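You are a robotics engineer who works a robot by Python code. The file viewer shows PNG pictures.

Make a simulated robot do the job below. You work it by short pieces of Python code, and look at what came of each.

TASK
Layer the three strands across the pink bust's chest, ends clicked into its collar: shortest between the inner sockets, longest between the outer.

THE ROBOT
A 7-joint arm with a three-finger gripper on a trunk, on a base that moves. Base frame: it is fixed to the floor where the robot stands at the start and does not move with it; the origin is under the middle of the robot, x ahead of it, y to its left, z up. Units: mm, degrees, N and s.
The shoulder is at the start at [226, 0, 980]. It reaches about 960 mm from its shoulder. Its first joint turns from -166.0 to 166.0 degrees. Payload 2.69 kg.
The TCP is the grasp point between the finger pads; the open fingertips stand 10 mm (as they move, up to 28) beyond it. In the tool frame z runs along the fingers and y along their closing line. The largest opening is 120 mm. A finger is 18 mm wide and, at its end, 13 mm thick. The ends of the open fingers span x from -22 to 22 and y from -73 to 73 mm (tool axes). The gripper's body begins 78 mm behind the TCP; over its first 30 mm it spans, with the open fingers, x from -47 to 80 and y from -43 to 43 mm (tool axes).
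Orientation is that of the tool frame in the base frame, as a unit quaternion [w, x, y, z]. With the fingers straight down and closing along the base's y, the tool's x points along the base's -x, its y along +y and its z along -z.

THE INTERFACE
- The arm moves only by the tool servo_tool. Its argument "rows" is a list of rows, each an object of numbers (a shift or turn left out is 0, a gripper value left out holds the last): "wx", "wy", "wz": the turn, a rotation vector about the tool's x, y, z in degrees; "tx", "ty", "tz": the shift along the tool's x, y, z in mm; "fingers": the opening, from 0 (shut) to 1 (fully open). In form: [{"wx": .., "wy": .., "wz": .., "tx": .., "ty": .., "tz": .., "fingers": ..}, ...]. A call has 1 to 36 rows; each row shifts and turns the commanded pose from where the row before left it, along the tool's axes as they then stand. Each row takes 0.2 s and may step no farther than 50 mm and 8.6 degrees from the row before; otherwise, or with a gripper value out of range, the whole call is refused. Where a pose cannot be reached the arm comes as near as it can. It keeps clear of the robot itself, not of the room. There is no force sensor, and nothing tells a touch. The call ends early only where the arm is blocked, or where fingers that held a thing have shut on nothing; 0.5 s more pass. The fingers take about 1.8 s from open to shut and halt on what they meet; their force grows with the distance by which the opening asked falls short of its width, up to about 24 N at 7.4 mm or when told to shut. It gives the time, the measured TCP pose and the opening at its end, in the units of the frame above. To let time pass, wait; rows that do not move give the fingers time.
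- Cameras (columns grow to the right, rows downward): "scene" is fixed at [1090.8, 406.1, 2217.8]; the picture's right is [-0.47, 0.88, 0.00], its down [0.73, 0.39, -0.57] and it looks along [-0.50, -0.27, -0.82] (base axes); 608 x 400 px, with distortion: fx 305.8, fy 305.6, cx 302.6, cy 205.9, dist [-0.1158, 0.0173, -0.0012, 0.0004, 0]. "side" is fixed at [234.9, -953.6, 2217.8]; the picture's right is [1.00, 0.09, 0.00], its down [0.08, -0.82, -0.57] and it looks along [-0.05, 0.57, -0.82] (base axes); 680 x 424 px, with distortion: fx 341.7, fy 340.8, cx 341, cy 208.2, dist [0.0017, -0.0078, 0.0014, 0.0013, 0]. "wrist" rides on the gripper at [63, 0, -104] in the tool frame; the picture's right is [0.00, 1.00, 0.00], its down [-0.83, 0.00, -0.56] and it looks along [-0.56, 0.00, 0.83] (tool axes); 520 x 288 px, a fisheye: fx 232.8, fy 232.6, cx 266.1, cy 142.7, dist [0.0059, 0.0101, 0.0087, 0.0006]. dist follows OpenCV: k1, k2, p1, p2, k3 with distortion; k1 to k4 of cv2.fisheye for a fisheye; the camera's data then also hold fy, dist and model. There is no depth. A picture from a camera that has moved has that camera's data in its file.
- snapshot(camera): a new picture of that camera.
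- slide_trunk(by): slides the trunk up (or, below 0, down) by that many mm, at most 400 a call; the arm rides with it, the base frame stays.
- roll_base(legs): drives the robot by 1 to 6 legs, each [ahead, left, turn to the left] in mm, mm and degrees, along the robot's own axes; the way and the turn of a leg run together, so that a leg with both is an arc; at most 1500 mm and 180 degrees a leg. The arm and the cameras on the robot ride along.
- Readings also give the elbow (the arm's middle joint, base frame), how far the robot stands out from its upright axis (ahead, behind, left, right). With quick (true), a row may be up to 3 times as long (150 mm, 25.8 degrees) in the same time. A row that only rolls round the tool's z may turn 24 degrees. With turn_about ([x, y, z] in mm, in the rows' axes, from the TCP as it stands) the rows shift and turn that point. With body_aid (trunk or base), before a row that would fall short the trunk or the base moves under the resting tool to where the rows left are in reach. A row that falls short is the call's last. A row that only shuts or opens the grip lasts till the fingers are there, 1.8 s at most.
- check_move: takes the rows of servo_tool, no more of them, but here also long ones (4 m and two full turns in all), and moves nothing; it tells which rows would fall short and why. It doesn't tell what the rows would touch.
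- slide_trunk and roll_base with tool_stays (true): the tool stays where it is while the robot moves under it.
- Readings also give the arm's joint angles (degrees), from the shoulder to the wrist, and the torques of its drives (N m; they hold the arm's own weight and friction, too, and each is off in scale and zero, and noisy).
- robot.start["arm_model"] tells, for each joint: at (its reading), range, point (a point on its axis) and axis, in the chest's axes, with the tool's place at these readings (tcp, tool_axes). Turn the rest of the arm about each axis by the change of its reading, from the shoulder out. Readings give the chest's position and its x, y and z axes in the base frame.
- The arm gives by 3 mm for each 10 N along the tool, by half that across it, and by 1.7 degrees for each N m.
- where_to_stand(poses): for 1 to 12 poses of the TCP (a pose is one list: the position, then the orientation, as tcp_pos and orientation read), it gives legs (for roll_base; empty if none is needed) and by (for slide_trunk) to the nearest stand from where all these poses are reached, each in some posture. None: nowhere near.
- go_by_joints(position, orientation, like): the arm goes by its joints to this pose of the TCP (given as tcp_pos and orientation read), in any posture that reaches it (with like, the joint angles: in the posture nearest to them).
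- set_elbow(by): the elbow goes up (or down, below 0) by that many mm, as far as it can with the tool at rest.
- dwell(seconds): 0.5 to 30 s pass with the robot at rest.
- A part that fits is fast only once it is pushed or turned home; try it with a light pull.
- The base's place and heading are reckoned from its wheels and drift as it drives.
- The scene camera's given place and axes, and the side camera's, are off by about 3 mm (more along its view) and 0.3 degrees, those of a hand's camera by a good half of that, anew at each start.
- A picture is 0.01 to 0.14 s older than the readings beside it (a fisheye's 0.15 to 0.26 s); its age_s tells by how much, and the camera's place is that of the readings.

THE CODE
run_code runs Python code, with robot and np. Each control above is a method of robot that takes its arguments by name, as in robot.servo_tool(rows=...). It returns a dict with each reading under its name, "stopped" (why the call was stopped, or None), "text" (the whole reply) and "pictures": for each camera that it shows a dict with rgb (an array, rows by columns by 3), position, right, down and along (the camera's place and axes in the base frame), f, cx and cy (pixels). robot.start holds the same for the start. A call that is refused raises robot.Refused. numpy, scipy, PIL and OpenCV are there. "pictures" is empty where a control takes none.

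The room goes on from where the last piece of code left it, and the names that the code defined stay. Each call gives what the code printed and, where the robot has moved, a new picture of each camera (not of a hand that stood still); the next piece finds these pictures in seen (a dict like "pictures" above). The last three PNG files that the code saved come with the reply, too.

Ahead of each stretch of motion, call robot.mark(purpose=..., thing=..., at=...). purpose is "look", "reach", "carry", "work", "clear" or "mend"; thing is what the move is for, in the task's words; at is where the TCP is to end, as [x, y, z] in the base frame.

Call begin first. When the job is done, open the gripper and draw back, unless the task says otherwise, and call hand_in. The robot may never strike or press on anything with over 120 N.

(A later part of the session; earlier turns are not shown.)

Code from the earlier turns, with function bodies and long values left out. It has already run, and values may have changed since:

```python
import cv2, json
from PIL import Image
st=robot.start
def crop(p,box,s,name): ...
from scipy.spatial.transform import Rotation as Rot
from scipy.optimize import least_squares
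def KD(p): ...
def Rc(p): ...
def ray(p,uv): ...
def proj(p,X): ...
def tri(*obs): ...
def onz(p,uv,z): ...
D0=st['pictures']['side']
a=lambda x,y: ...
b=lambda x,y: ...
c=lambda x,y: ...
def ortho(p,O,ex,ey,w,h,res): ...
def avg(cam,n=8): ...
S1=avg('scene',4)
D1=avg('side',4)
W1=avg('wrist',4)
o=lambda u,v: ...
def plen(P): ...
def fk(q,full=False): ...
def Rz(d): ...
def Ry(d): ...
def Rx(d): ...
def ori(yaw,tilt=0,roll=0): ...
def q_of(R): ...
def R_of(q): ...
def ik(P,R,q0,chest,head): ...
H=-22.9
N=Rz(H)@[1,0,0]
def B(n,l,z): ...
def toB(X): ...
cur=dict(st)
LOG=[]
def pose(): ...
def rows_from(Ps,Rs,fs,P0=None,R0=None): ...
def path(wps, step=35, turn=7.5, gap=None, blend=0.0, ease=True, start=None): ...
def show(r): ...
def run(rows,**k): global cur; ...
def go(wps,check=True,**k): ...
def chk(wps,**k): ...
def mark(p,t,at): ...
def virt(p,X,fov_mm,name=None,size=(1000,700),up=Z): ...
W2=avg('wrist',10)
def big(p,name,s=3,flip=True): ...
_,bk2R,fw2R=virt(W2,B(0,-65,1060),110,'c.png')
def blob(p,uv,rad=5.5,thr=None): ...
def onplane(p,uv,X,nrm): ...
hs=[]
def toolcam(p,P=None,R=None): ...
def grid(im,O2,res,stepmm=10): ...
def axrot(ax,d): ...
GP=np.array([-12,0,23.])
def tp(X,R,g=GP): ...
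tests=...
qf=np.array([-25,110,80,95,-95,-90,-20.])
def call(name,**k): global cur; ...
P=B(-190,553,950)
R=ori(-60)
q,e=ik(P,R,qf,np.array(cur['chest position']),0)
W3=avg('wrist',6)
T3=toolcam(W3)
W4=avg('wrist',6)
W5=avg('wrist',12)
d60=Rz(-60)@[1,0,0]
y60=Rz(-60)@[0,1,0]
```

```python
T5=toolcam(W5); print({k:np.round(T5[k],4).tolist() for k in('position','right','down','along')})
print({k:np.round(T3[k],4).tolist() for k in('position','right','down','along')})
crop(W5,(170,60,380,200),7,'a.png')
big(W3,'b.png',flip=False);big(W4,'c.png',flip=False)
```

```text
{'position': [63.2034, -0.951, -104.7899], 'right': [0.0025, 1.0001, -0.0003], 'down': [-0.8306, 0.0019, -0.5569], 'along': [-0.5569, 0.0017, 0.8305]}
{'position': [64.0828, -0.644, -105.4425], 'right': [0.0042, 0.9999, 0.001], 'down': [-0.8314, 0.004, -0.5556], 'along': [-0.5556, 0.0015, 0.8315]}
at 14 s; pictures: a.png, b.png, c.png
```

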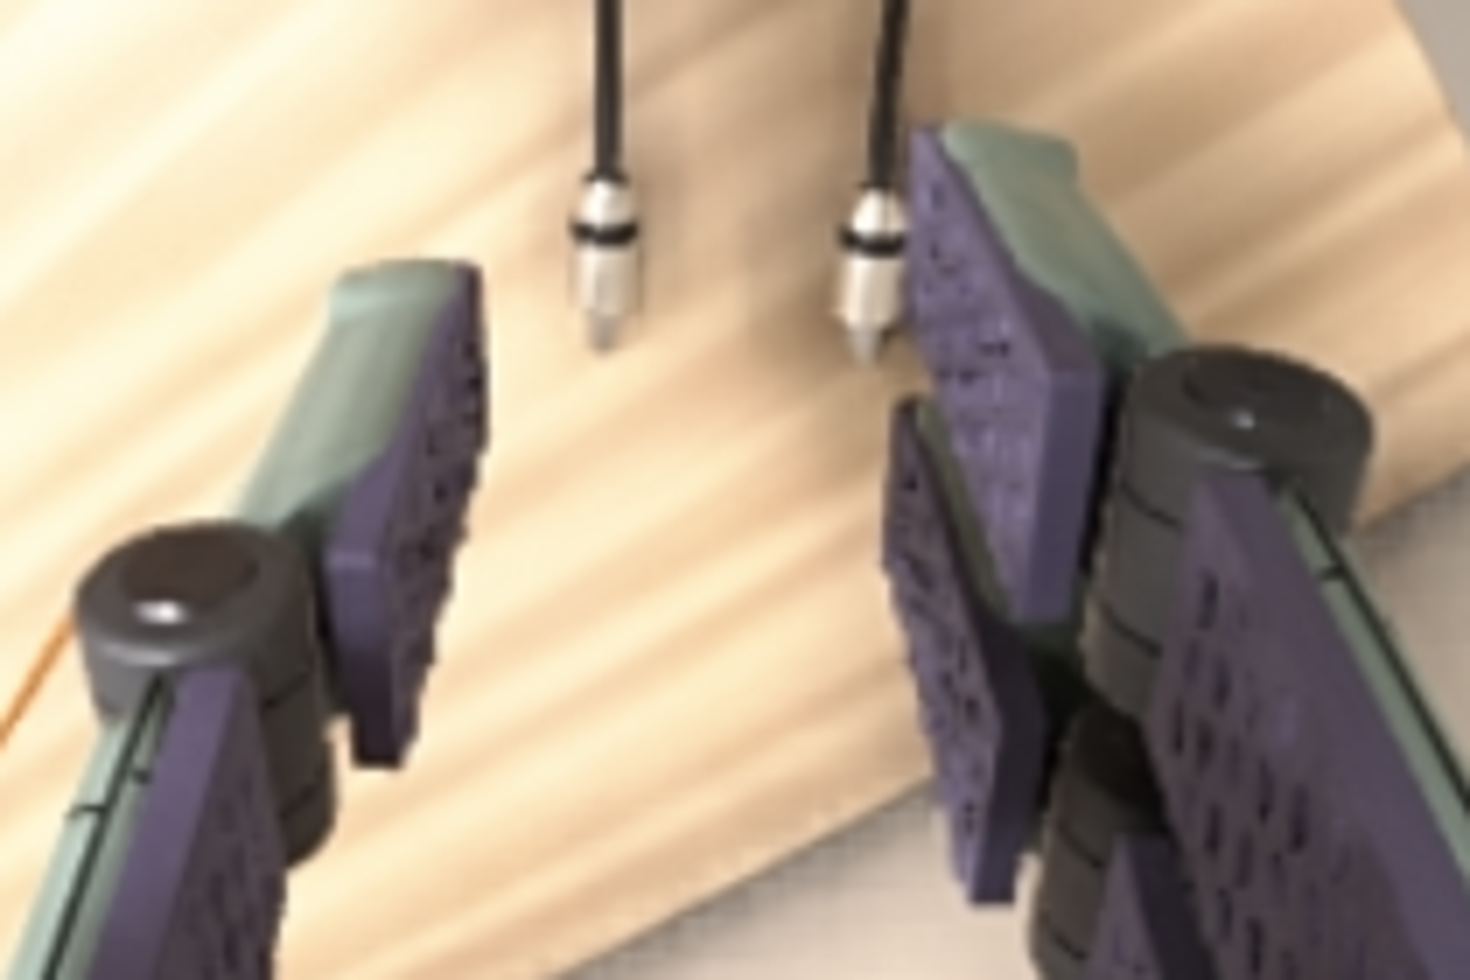

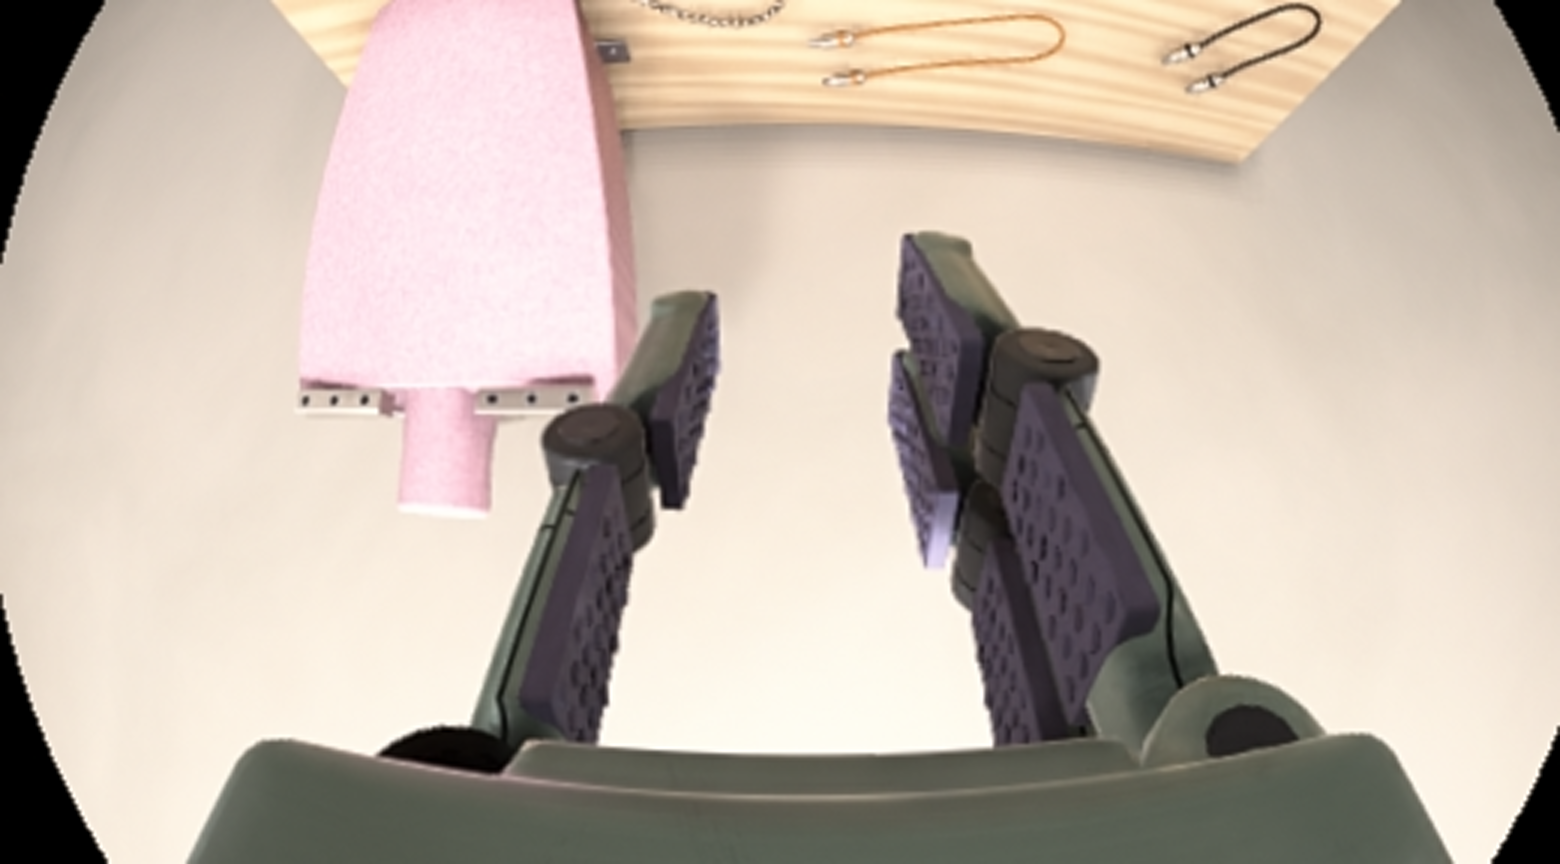

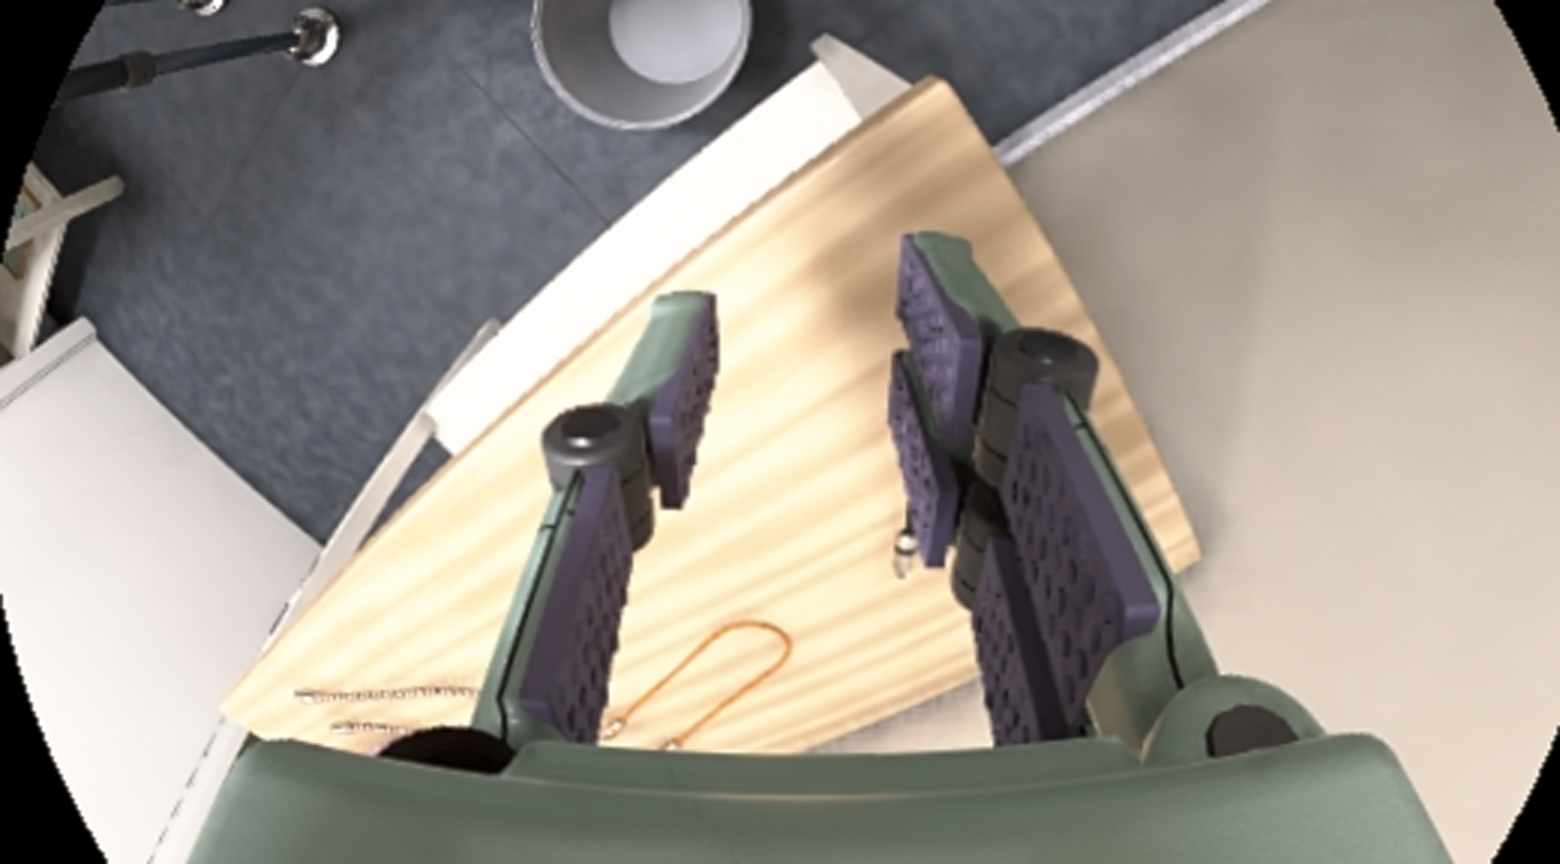

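```python
cr=lambda x0,y0,s:(lambda x,y:np.array([x0+(x+.5)/s-.5,y0+(y+.5)/s-.5]))
k1=cr(350,80,7);k2=cr(70,100,7);k3=cr(170,60,7);k4=cr(0,0,3)
ob=[(120,1,22,0,k1(207,92)),(120,1,4,0,k1(160,290)),(120,1,-4,0,k1(140,372)),(120,1,-22,0,k1(93,537)),(120,-1,9,0,k2(652,88)),(120,-1,-9,0,k2(692,270)),
(120,1,22,1,k1(543,412)),(120,1,-4,1,k1(393,742)),(120,1,-22,1,k1(300,918)),(120,-1,9,1,k2(372,437)),(120,-1,-9,1,k2(455,643)),
(36.2,1,22,0,k3(912,130)),(36.2,1,-4,0,k3(895,403)),(36.2,1,-22,0,k3(882,565)),(36.2,-1,9,0,k3(480,268)),
(36.2,1,22,1,k3(1055,372)),(36.2,1,4,1,k3(1030,620)),(36.2,1,-4,1,k3(1000,725)),(36.2,1,-22,1,k3(972,903)),(36.2,-1,9,1,k3(385,553)),(36.2,-1,-9,1,k3(402,768))]
NOM=dict(W5); NOM['position']=np.array([63.4,0,-104.4]); an=np.radians(33.85)
NOM['right']=np.array([0,1.,0]);NOM['down']=np.array([-np.cos(an),0,-np.sin(an)]);NOM['along']=np.array([-np.sin(an),0,np.cos(an)])
def pert(p,x):
    q=dict(p);q['position']=p['position']+x[:3];Rr=Rot.from_rotvec(x[3:6],degrees=True).as_matrix()
    for k in('right','down','along'): q[k]=Rr@p[k]
    return q
def res(x):
    q=pert(NOM,x);r=[]
    for g,s,xx,bs,uv in ob:
        cx=0 if s<0 else np.sign(xx)*(13+x[11]); xr=(xx-(0 if s<0 else np.sign(xx)*13))/9*(9+x[12])
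        r+=list((proj(q,[cx+xr,s*(g/2+(x[9] if bs else x[10])),(x[6] if g>100 else x[7])-bs*x[8]])-uv)/0.4)
    return np.r_[r,x[:3]/2,x[3:6]/.2,(x[6]-10)/.5,x[9]/1,x[10]/1,x[11]/.5,x[12]/.5]
rr=least_squares(res,[0,0,0,0,0,0,10,28,50,0,0,0,0]); print(rr.x,np.abs(rr.fun).max(),rr.fun.std()); XC=rr.x[:6]
for u,v in zip(hs,[(573,398),(532,399),(492,399),(305,401)]):
    v=blob(W3,k4(*v),3)[0]; X,e=tri((W2,u),(W3,v)); print('socket',toB(X),e)
print('ring s1',*tri((W3,k4(1190,51)),(W4,k4(905,547))),tri((W3,k4(1190,51)),(W5,k3(604,227))))
print('ring s2',*tri((W3,k4(1215,81)),(W5,k3(872,240))))
print('c3',*tri((W3,k4(1239,163)),(W4,k4(1202,558))))
print('copper',*tri((W3,k4(843,38)),(W4,k4(617,726))),tri((W3,k4(843,38)),(W5,(519-1100/3,287-286/3))))
```

```text
[-0.25 -2.51  2.96 -0.12 -0.06 -0.5   9.82 27.79 45.47  2.06  0.14 -0.05 -0.3 ] 3.6179737705276693 1.0635854633849717
socket [   1.48   97.12 1056.68] [array([-0.2, -1.8]), array([0.1, 0.9])]
socket [   0.99   72.97 1056.62] [array([-0.2, -2. ]), array([0.1, 0.9])]
socket [   0.81   48.87 1056.59] [array([-0.3, -2.1]), array([0.2, 1. ])]
socket [   7.22  -92.75 1054.33] [array([-1. , -1.5]), array([0.5, 0.7])]
ring s1 [954.36  -3.59 805.2 ] [array([ 0.1, -0.2]), array([0.1, 0.3])] (array([954.57,  -5.7 , 807.28]), [array([-0.6,  0.6]), array([-0.1, -1.8])])
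ring s2 [991.73  15.74 809.07] [array([-1.,  1.]), array([-0.2, -2.9])]
c3 [1132.74   64.    794.53] [array([ 0.1, -0.9]), array([0.7, 1.3])]
copper [ 886.99 -239.3   805.06] [array([-0. ,  1.1]), array([-0.4, -1.1])] (array([ 884.06, -238.88,  806.88]), [array([-0.3,  0.8]), array([-0.1, -1.1])])
at 14 s; pictures: none, as the robot has not moved
```

```python
FR={}
def addfr(n,p,r,stand=1): FR[n]=dict(p=p,P=np.array(r['tcp_pos'],float),R=R_of(r['orientation']),stand=stand,gap=r['finger_gap'])
addfr('W1',W1,st,0);addfr('W2',W2,LOG[0],0);addfr('W3',W3,LOG[2],0);addfr('W4',W4,LOG[3],0);addfr('W5',W5,LOG[4],1)
def fuse():
    mp=np.mean([f['R'].T@(f['p']['position']-f['P']) for f in FR.values()],0)
    mr=Rot.from_matrix([f['R'].T@Rc(f['p']) for f in FR.values()]).mean().as_matrix()
    for f in FR.values():
        R2=Rc(f['p'])@mr.T; Rm=Rot.from_matrix([R2,f['R']]).mean().as_matrix()
        f['Rf']=Rm; f['Pf']=(f['P']+f['p']['position']-Rm@mp)/2
    return mp
def mkcam(p,P,R,xc=None):
    t=pert(NOM,XC if xc is None else xc); q=dict(p); q['position']=P+R@t['position']
    for k in('right','down','along'): q[k]=R@t[k]
    return q
OBS={}
def ob_(pt,**k): OBS.setdefault(pt,{}).update({n:np.array(v,float) for n,v in k.items()})
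for nme,u,v in zip(['L3','L2','L1','R3'],hs,[(573,398),(532,399),(492,399),(305,401)]): ob_(nme,W2=u,W3=blob(W3,k4(*v),3)[0])
ob_('R1',W2=bk2R(277,402),W3=blob(W3,k4(364,400),3)[0])
kf=lambda x,y:k4(1559-x,863-y)
ob_('s1',W3=k4(1190,51),W4=k4(905,546),W5=k3(604,229)); ob_('s2',W3=k4(1215,81),W5=k3(872,240))
ob_('c3',W3=k4(1239,163),W4=k4(1202,558),W5=kf(375,514),S=a(585,1043),D=b(778,210))
ob_('c1',W4=k4(220,710),W5=kf(1464,273),S=a(428,121),D=b(110,858))
ob_('m1',W3=k4(843,38),W4=k4(617,726),W5=kf(1100,286))
def BA(verbose=True):
    global XC,PTS,OD
    fuse(); names=list(FR); pts=list(OBS); FX=dict(S=S1,D=D1)
    def cams(x):
        C={}
        for i,n in enumerate(names):
            f=FR[n];d=x[28+6*i:34+6*i];P=f['Pf']+d[:3];R=cv2.Rodrigues(np.radians(d[3:]))[0]@f['Rf']
            if f['stand']==0: Q=Rz(x[15]);o_=np.array([125,-93,0]);P=Q@(P-o_)+o_+[x[13],x[14],0];R=Q@R
            f['Pb'],f['Rb']=P,R;C[n]=mkcam(f['p'],P,R,x[:6])
        for i,n in enumerate('SD'):
            q=pert(FX[n],x[16+6*i:22+6*i]);Q=Rz(x[15]);o_=np.array([125,-93,0]);q['position']=Q@(q['position']-o_)+o_+[x[13],x[14],0]
            for k in('right','down','along'): q[k]=Q@q[k]
            C[n]=q
        return C
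    n0=28+6*len(names); x0=np.zeros(n0+3*len(pts)); x0[:13]=rr.x; C=cams(x0)
    for j,p in enumerate(pts): x0[n0+3*j:n0+3*j+3]=tri(*[(C[n],uv) for n,uv in OBS[p].items()])[0]
    byc={n:[j for j,p in enumerate(pts) if n in OBS[p]] for n in C}
    def F(x):
        C=cams(x);X=x[n0:].reshape(-1,3);r=[res(x[:13]),x[13:15]/5,[x[15]/.7],x[16:28]/np.tile([3,3,5,.3,.3,.3],2),x[28:n0]/np.tile([.5,.5,.5,.13,.13,.13],len(names))]
        for n,js in byc.items():
            if js: r.append(((proj(C[n],X[js])-[OBS[pts[j]][n] for j in js])/np.array([.25 if pts[j][0] in 'LR' else .6 for j in js])[:,None]).ravel())
        g=lambda k:X[pts.index(k)]
        u=(g('L3')-g('R3'));u=u/np.linalg.norm(u)
        for k in pts:
            if k in('L1','L2','R1','R2'): r.append(np.cross(g(k)-g('L3'),u)/.05)
        r.append([(g('L3')[2]-g('R3')[2])/.3,((g('L3')-g('L1'))-(g('R1')-g('R3')))@u/.05,(g('L3')+g('L1')-2*g('L2'))@u/.05])
        return np.concatenate(r)
    s=least_squares(F,x0); x=s.x; XC=x[:6]; C=cams(x); PTS={p:x[n0+3*j:n0+3*j+3] for j,p in enumerate(pts)}; OD=x[13:16]
    sd=np.sqrt(np.diag(np.linalg.inv(s.jac.T@s.jac)))
    for n in names: FR[n]['cam']=C[n]
    global SC,DC; SC,DC=C['S'],C['D']
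    if verbose:
        print('chi2',2*s.cost,len(s.fun)-len(x),'mount',x[:13],'sd',sd[:6],'odo',OD)
        for j,p in enumerate(pts): print(p,toB(PTS[p]),'sd',sd[n0+3*j:n0+3*j+3],{n:np.round(proj(C[n],PTS[p])-uv,1).tolist() for n,uv in OBS[p].items()})
BA()
```

```text
chi2 100.251268561672 76 mount [-0.23 -2.62  2.7  -0.15 -0.06 -0.54  9.65 27.66 45.53  2.08  0.18 -0.05 -0.3 ] sd [0.24 0.22 0.59 0.08 0.13 0.07] odo [-0.21  3.   -0.52]
L3 [   4.6    92.34 1055.42] sd [2.15 1.3  0.69] {'W2': [0.0, -0.1], 'W3': [0.0, 0.1]}
L2 [   4.47   67.96 1055.42] sd [2.17 1.35 0.69] {'W2': [-0.0, -0.0], 'W3': [0.0, 0.1]}
L1 [   4.35   43.58 1055.43] sd [2.2  1.44 0.69] {'W2': [-0.0, -0.1], 'W3': [-0.0, 0.2]}
R3 [   3.67  -93.98 1055.45] sd [2.48 2.18 0.73] {'W2': [0.1, 0.0], 'W3': [-0.1, -0.1]}
R1 [   3.91  -45.22 1055.44] sd [2.36 1.89 0.71] {'W2': [-0.0, -0.0], 'W3': [0.0, 0.0]}
s1 [-16.23 485.   801.98] sd [0.99 1.12 1.87] {'W3': [0.1, -0.7], 'W4': [0.2, 0.6], 'W5': [0.1, -0.1]}
s2 [ 10.31 519.46 804.6 ] sd [1.25 1.05 2.43] {'W3': [-0.2, 0.2], 'W5': [-0.0, -0.1]}
c3 [121.71 616.39 792.43] sd [2.37 1.13 2.44] {'W3': [0.3, -0.9], 'W4': [0.3, 0.8], 'W5': [-0.1, 0.1], 'S': [0.3, 0.7], 'D': [-0.5, 0.1]}
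c1 [-184.86 -145.46  800.44] sd [2.4  3.12 2.28] {'W4': [0.1, -1.2], 'W5': [-0.4, 0.6], 'S': [-0.3, -0.5], 'D': [0.8, -0.1]}
m1 [ 11.75 241.33 803.53] sd [1.29 1.83 1.76] {'W3': [0.0, 0.3], 'W4': [-0.3, -0.4], 'W5': [0.1, 0.1]}
at 14 s; pictures: none, as the robot has not moved
```

```python
ring=onz(FR['W5']['cam'],k3(872,240),806); print(ring)
Rg=ori(-62); dd=-Rg[:,0]
Pg=ring-dd*7; Pg[2]=857
mark('reach','shortest strand, first end',[Pg[0],Pg[1],826])
go([(Pg,Rg)],gap=24,step=25)
def snap(n,k=14):
    ps=[robot.snapshot(camera='wrist') for i in range(k)]
    p=dict(ps[-1]['pictures']['wrist']); p['rgb']=np.mean([q['pictures']['wrist']['rgb'] for q in ps[2:]],0)
    addfr(n,p,cur); fuse(); f=FR[n]; f['cam']=mkcam(p,f['Pf'],f['Rf']); f['tc']=mkcam(p,np.zeros(3),np.eye(3)); f['tau']=cur['joint torques']; f['q']=cur['joint angles']
    print(n,'fused',f['Pf'],'B',toB(f['Pf']),'read',f['P']); return f
f=snap('W6'); print('cmd',Pg)
big(f['p'],'a.png')
Image.fromarray(grid(ortho(f['cam'],(Pg[0],Pg[1],803),-Rg[:,1],Rg[:,0],1000,800,.1),(0,0),.1)).save('b.png')
```

```text
[993.3   11.75 806.  ]
stopped None | t 15.2 B [  5.44 522.93 857.6 ] gap 24.1 q [-41.8, 96.1, 88.2, 63.7, -94.4, -94.3, 39.7] tau [-0.24, 24.45, -8.68, -0.7, 0.08, 0.11, 0.06] chest [253.5, -92.9, 1022.9]
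W6 fused [989.98  16.93 857.48] B [  4.84 523.03 857.48] read [990.5  16.6 857.6]
cmd [990.01  17.93 857.  ]
at 15 s; pictures: scene, wrist, side, a.png, b.png
```

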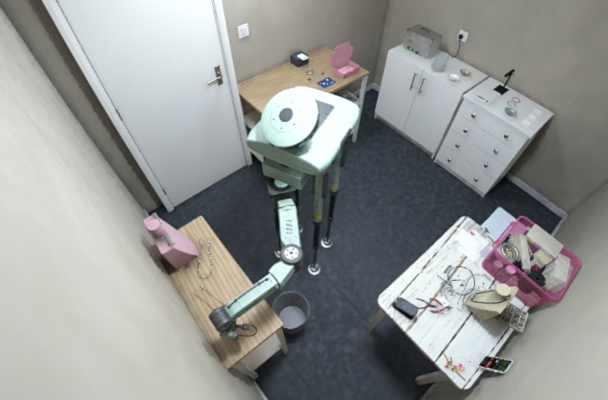

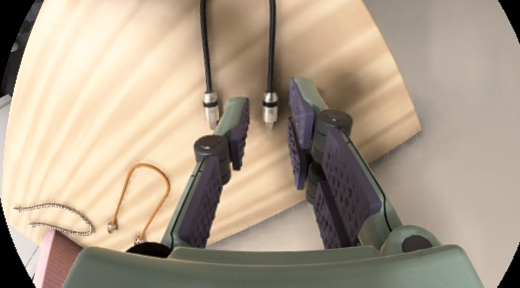

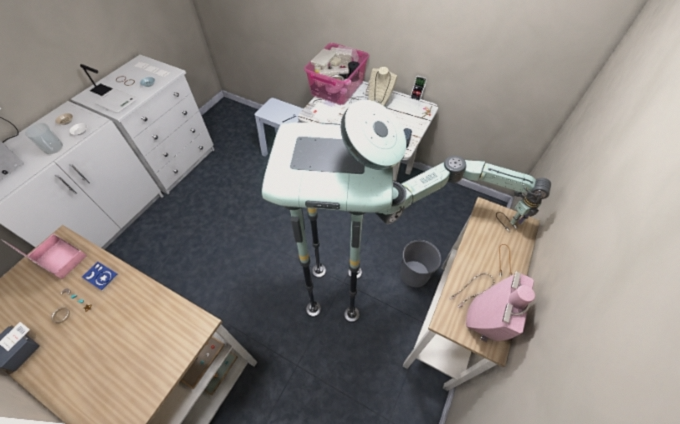

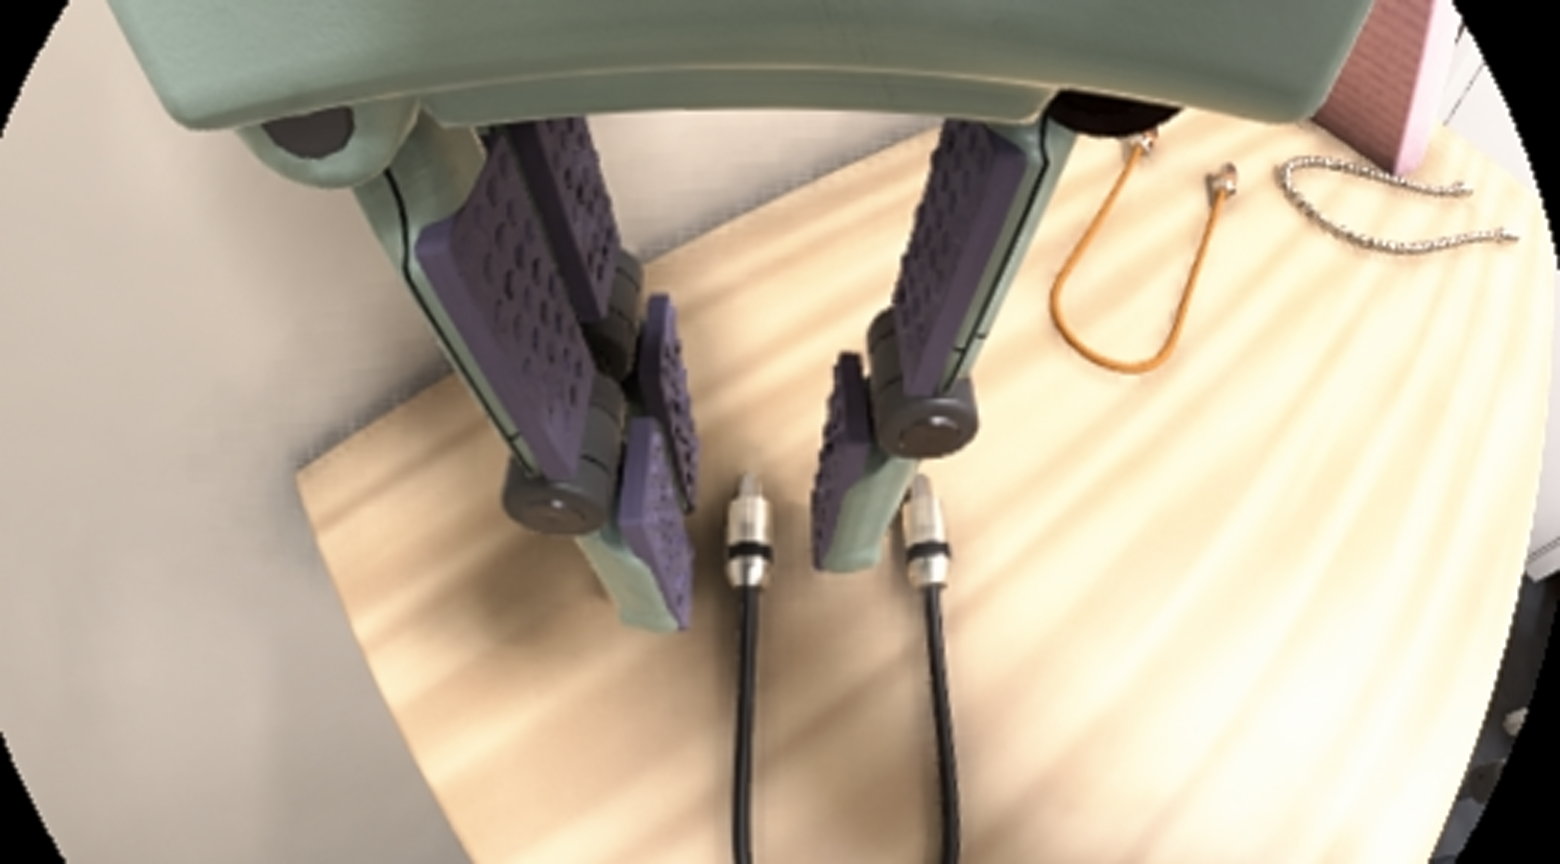

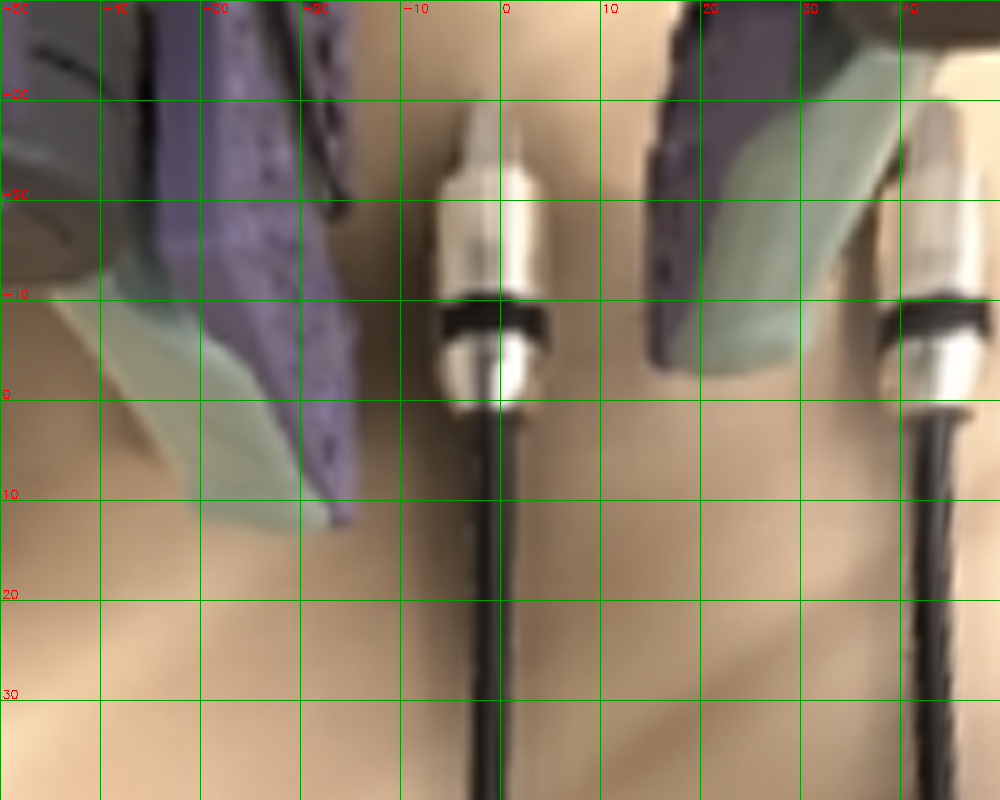

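```python
def refine(n,X,ex,ey,name,res=.05,w=400,h=800):
    return ortho(FR[n]['cam'],X,ex,ey,w,h,res)
O=np.array([Pg[0],Pg[1],803.]);g6=lambda u,v:proj(FR['W6']['cam'],O-Rg[:,1]*(u-500)*.1+Rg[:,0]*(v-400)*.1)
ob_('s2',W6=g6(493,312));ob_('s1',W6=g6(940,315));ob_('c3',W6=kf(295,473));ob_('m1',W6=kf(1222,184))
from scipy.ndimage import gaussian_filter as gf
# dense plane sweep on the cords and the wood grain
def sweep(n1,n2,X,w,h,zs,res=.5,ex=-Rg[:,1],ey=Rg[:,0]):
    out=[]
    for z in zs:
        A,Bb=[ortho(FR[n]['cam'],(X[0],X[1],z),ex,ey,w,h,res).astype(np.float32).mean(2) for n in(n1,n2)]
        A=gf(A,1.5)/gf(A,14);Bb=gf(Bb,2)/gf(Bb,14)
        m=cv2.matchTemplate(A,Bb[8:-8,8:-8],cv2.TM_CCOEFF_NORMED); i=np.unravel_index(m.argmax(),m.shape)
        out.append((z,round(float(m[8,8]),3),round(float(m.max()),3),(int(i[0])-8,int(i[1])-8)))
    return out
BA()
for o_ in sweep('W5','W6',O-Rg[:,1]*21+Rg[:,0]*42,150,100,range(792,812,2)): print(o_)
```

```text
chi2 108.7051597856625 84 mount [-0.15 -2.62  2.84 -0.16 -0.12 -0.54  9.64 27.61 45.44  2.07  0.14 -0.04 -0.29] sd [0.24 0.22 0.58 0.08 0.12 0.07] odo [ 0.35  2.96 -0.49]
L3 [   5.44   93.06 1055.56] sd [2.   1.18 0.69] {'W2': [0.0, -0.1], 'W3': [0.0, 0.0]}
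L2 [   5.32   68.68 1055.55] sd [2.01 1.24 0.69] {'W2': [-0.0, 0.0], 'W3': [0.0, 0.1]}
L1 [   5.2    44.29 1055.55] sd [2.04 1.33 0.69] {'W2': [-0.0, -0.1], 'W3': [-0.0, 0.1]}
R3 [   4.52  -93.29 1055.54] sd [2.29 2.11 0.73] {'W2': [0.1, 0.0], 'W3': [-0.1, -0.1]}
R1 [   4.76  -44.52 1055.55] sd [2.18 1.82 0.71] {'W2': [-0.0, -0.0], 'W3': [-0.0, 0.0]}
s1 [-16.81 485.31 804.19] sd [0.58 0.88 1.58] {'W3': [0.3, -0.6], 'W4': [-0.2, 0.9], 'W5': [-0.4, -0.2], 'W6': [0.4, -0.1]}
s2 [ 10.36 519.71 806.16] sd [0.78 0.86 2.06] {'W3': [-0.3, 0.3], 'W5': [0.1, 0.1], 'W6': [-0.1, -0.2]}
c3 [121.13 617.12 794.58] sd [2.24 0.74 2.23] {'W3': [0.5, -0.8], 'W4': [0.7, 0.8], 'W5': [0.6, 0.0], 'S': [0.3, 0.6], 'D': [-0.5, 0.1], 'W6': [-0.8, 0.0]}
c1 [-184.21 -144.24  800.8 ] sd [2.2  3.06 2.19] {'W4': [0.1, -1.3], 'W5': [-0.4, 0.7], 'S': [-0.3, -0.4], 'D': [0.8, -0.0]}
m1 [ 11.88 242.39 804.14] sd [0.94 1.62 1.42] {'W3': [0.1, 0.2], 'W4': [-0.3, -0.5], 'W5': [0.2, -0.0], 'W6': [-0.0, 0.3]}
(792, 0.716, 0.927, (-2, -3))
(794, 0.799, 0.933, (-2, -2))
(796, 0.868, 0.936, (-2, -2))
(798, 0.918, 0.944, (-2, -1))
(800, 0.941, 0.942, (-2, 0))
(802, 0.936, 0.937, (-2, 0))
(804, 0.899, 0.937, (-2, 1))
(806, 0.834, 0.929, (-2, 2))
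(808, 0.743, 0.913, (-2, 2))
(810, 0.635, 0.906, (-2, 3))
at 15 s; pictures: none, as the robot has not moved
```

```python
EST={}
def pose():
    if EST.get('id') is cur: return EST['P'].copy(),EST['R'].copy()
    return np.array(cur['tcp_pos'],float),R_of(cur['orientation'])
def setest(P,R): EST.update(id=cur,P=np.array(P,float),R=R)
def go(wps,**k):
    r=run(rows_from(*path(wps,**k)))
    if not r['stopped']:
        setest(*wps[-1][:2]); print('   read-cmd',np.array(r['tcp_pos'])-wps[-1][0],Rot.from_matrix(R_of(r['orientation'])@wps[-1][1].T).as_rotvec(degrees=True))
    return r
def grip(g):
    P,R=pose(); r=run([dict(fingers=g/120)]); setest(P,R); return r
setest(FR['W6']['Pb'],FR['W6']['Rb'])
P1=Pg+Rg[:,0]*1.3+Rg[:,1]*0.8; P1[2]=826.5; R1=ori(-62.7)
go([(P1,R1)],step=14)
f7=snap('W7')
Image.fromarray(grid(ortho(f7['tc'],(0,0,23.5),(0,-1,0),(1,0,0),700,800,.1),(0,0),.1)).save('a.png')
```

```text
stopped None | t 16.4 B [  4.52 526.67 828.5 ] gap 24.1 q [-42.1, 93.5, 88.9, 63.8, -92.6, -92.7, 40.8] tau [0.77, 23.38, -8.27, -0.81, 0.1, 0.1, 0.12] chest [253.5, -92.9, 1022.9]
   read-cmd [0.99 0.95 2.  ] [0.06 0.1  0.03]
W7 fused [991.01  20.43 828.39] B [  4.42 526.66 828.39] read [991.1  20.4 828.5]
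at 16 s; pictures: scene, wrist, side, a.png
```

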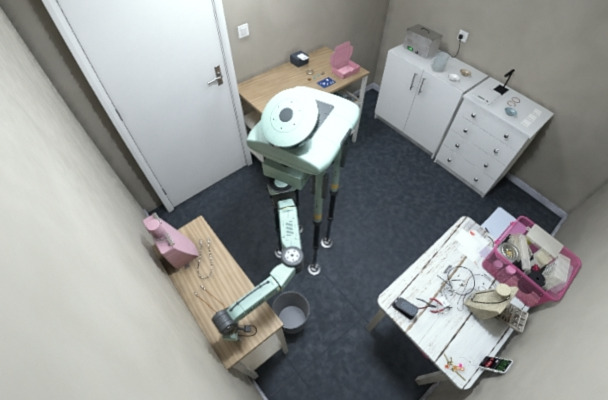

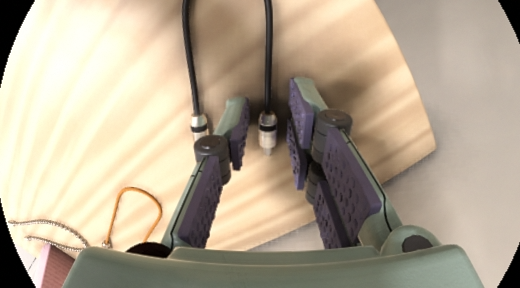

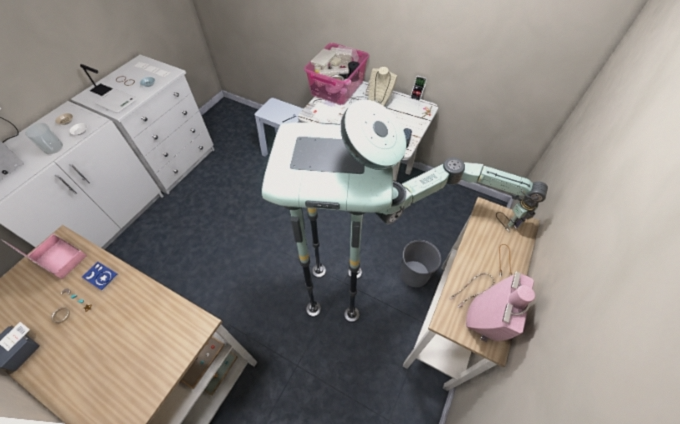

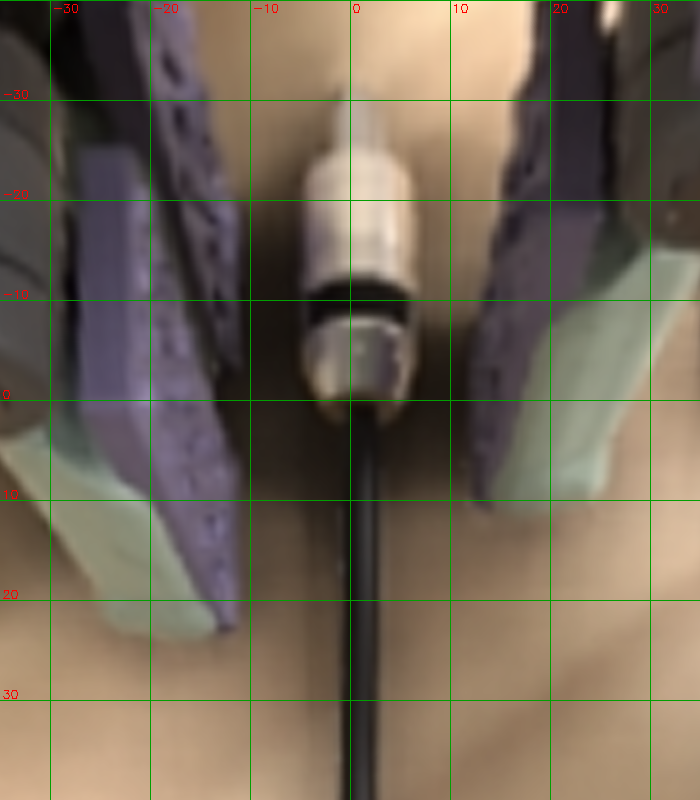

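```python
grip(0)
f8=snap('W8')
def inhand(f,z=22.5): return grid(ortho(f['tc'],(-10,0,z),(0,-1,0),(1,0,0),600,900,.08),(0,-10),.08)
Image.fromarray(np.hstack([inhand(f7),inhand(f8)])).save('a.png')
```

```text
stopped None | t 17.2 B [  4.14 527.05 827.7 ] gap 10.4 q [-42.5, 93.3, 88.7, 64.1, -92.7, -92.3, 40.8] tau [0.44, 24.2, -8.48, -0.71, -0.13, -0.07, 0.13] chest [253.6, -92.9, 1022.8]
W8 fused [990.65  21.08 827.37] B [  3.84 527.12 827.37] read [990.9  20.9 827.7]
at 17 s; pictures: scene, wrist, side, a.png
```

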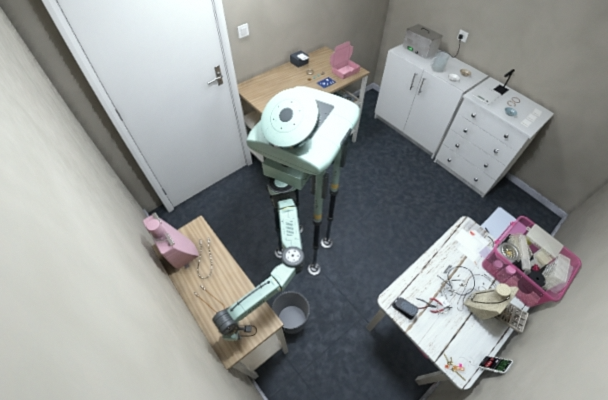

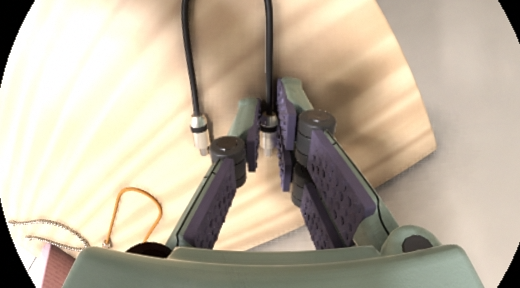

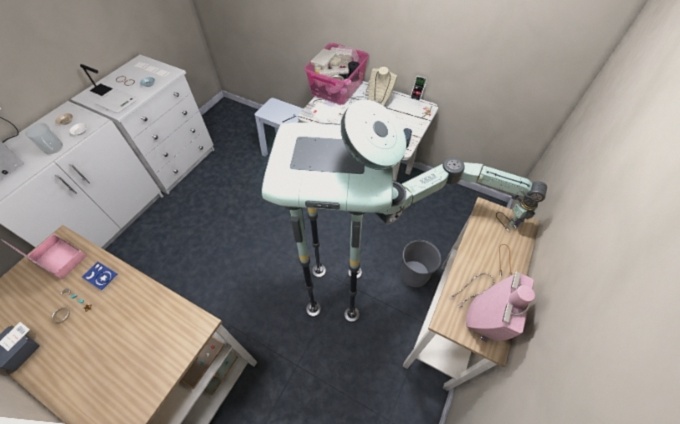

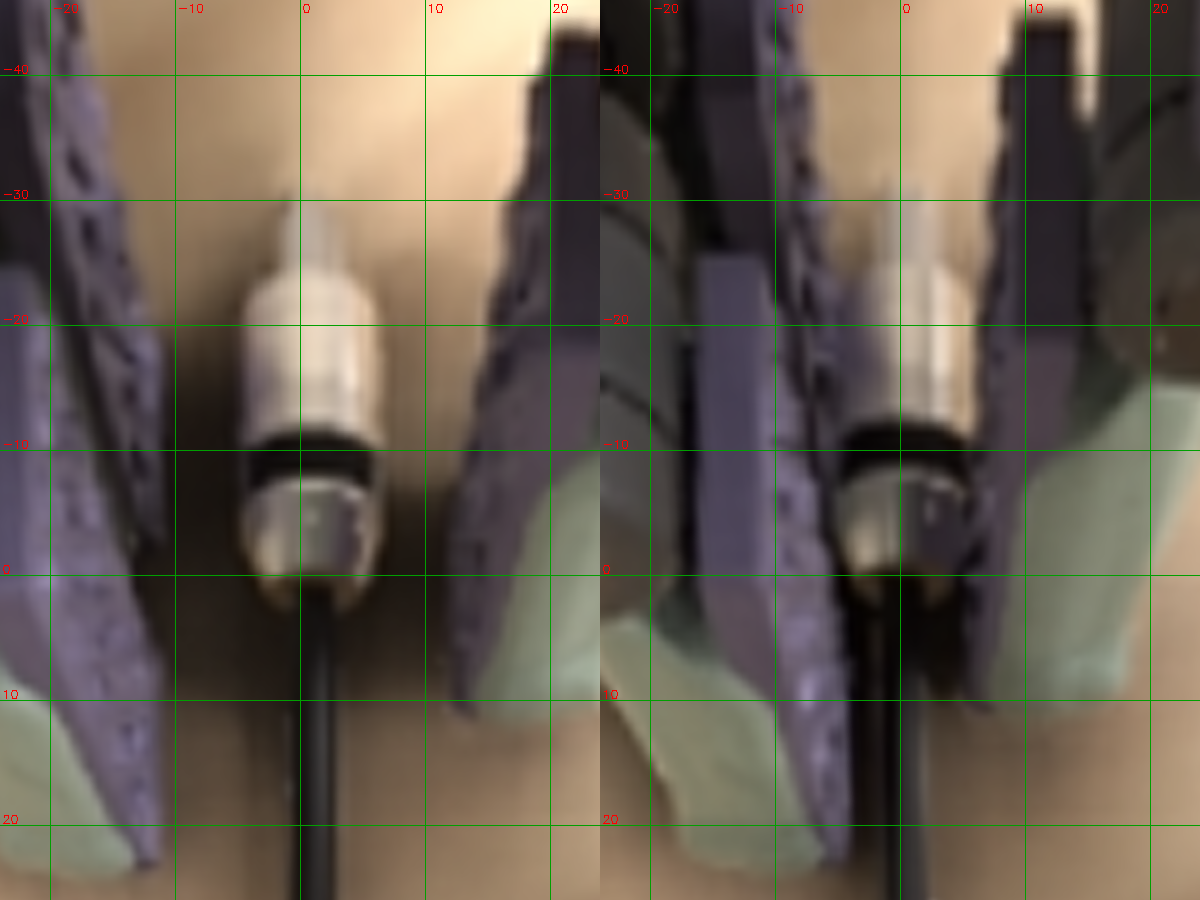

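```python
RI=ori(H)
wp=[(B(-45,510,1040),ori(-50)),(B(-90,400,1095),ori(-40)),(B(-135,110,1095),RI),(B(-110,44,1085),RI,25),(B(-50,44.5,1077.5),RI,18)]
rows=rows_from(*path(wp,step=40,blend=1.5)); t=robot.check_move(rows=rows)['text']; print(len(rows),t)
if 'every row' in t:
    mark('carry','shortest strand, first end',B(-17,44.5,1077.5))
    go(wp,step=40,blend=1.5)
    f9=snap('W9'); big(f9['p'],'a.png')
    def inhand(f,z=22,x0=-30): return grid(ortho(f['tc'],(x0,0,z),(0,-1,0),(1,0,0),600,1000,.08),(0,x0),.08)
    Image.fromarray(np.hstack([inhand(f8),inhand(f9)])).save('b.png')
    def outside(name='c.png',X=None,fov=420):
        X=B(-40,20,950) if X is None else X
        global Sx,Dx
        Sx=dict(SC);Sx['rgb']=robot.snapshot(camera='scene')['pictures']['scene']['rgb'];Dx=dict(DC);Dx['rgb']=robot.snapshot(camera='side')['pictures']['side']['rgb']
        global bS,bD
        i1,bS,_=virt(Sx,X,fov,size=(750,750));i2,b2,_=virt(Dx,X,fov,size=(750,750)); bD=lambda u,v:b2(u-750,v)
        Image.fromarray(np.hstack([i1,i2])).save(name)
    outside()
```

```text
24 every row is in reach
stopped None | t 22.6 B [ -52.64   47.78 1079.9 ] gap 10.4 q [-11.1, 117.8, 75.1, 84.4, -117.6, -105.6, -57.7] tau [-0.11, 18.65, -8.72, -3.29, -0.11, 0.03, 0.06] chest [253.4, -91.4, 1025.9]
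   read-cmd [-1.16  4.05  2.4 ] [-0.31  0.18 -0.42]
W9 fused [ 752.31 -398.66 1079.27] B [ -52.38   47.72 1079.27] read [ 752.1 -398.5 1079.9]
at 24 s; pictures: scene, wrist, side, a.png, b.png, c.png
```

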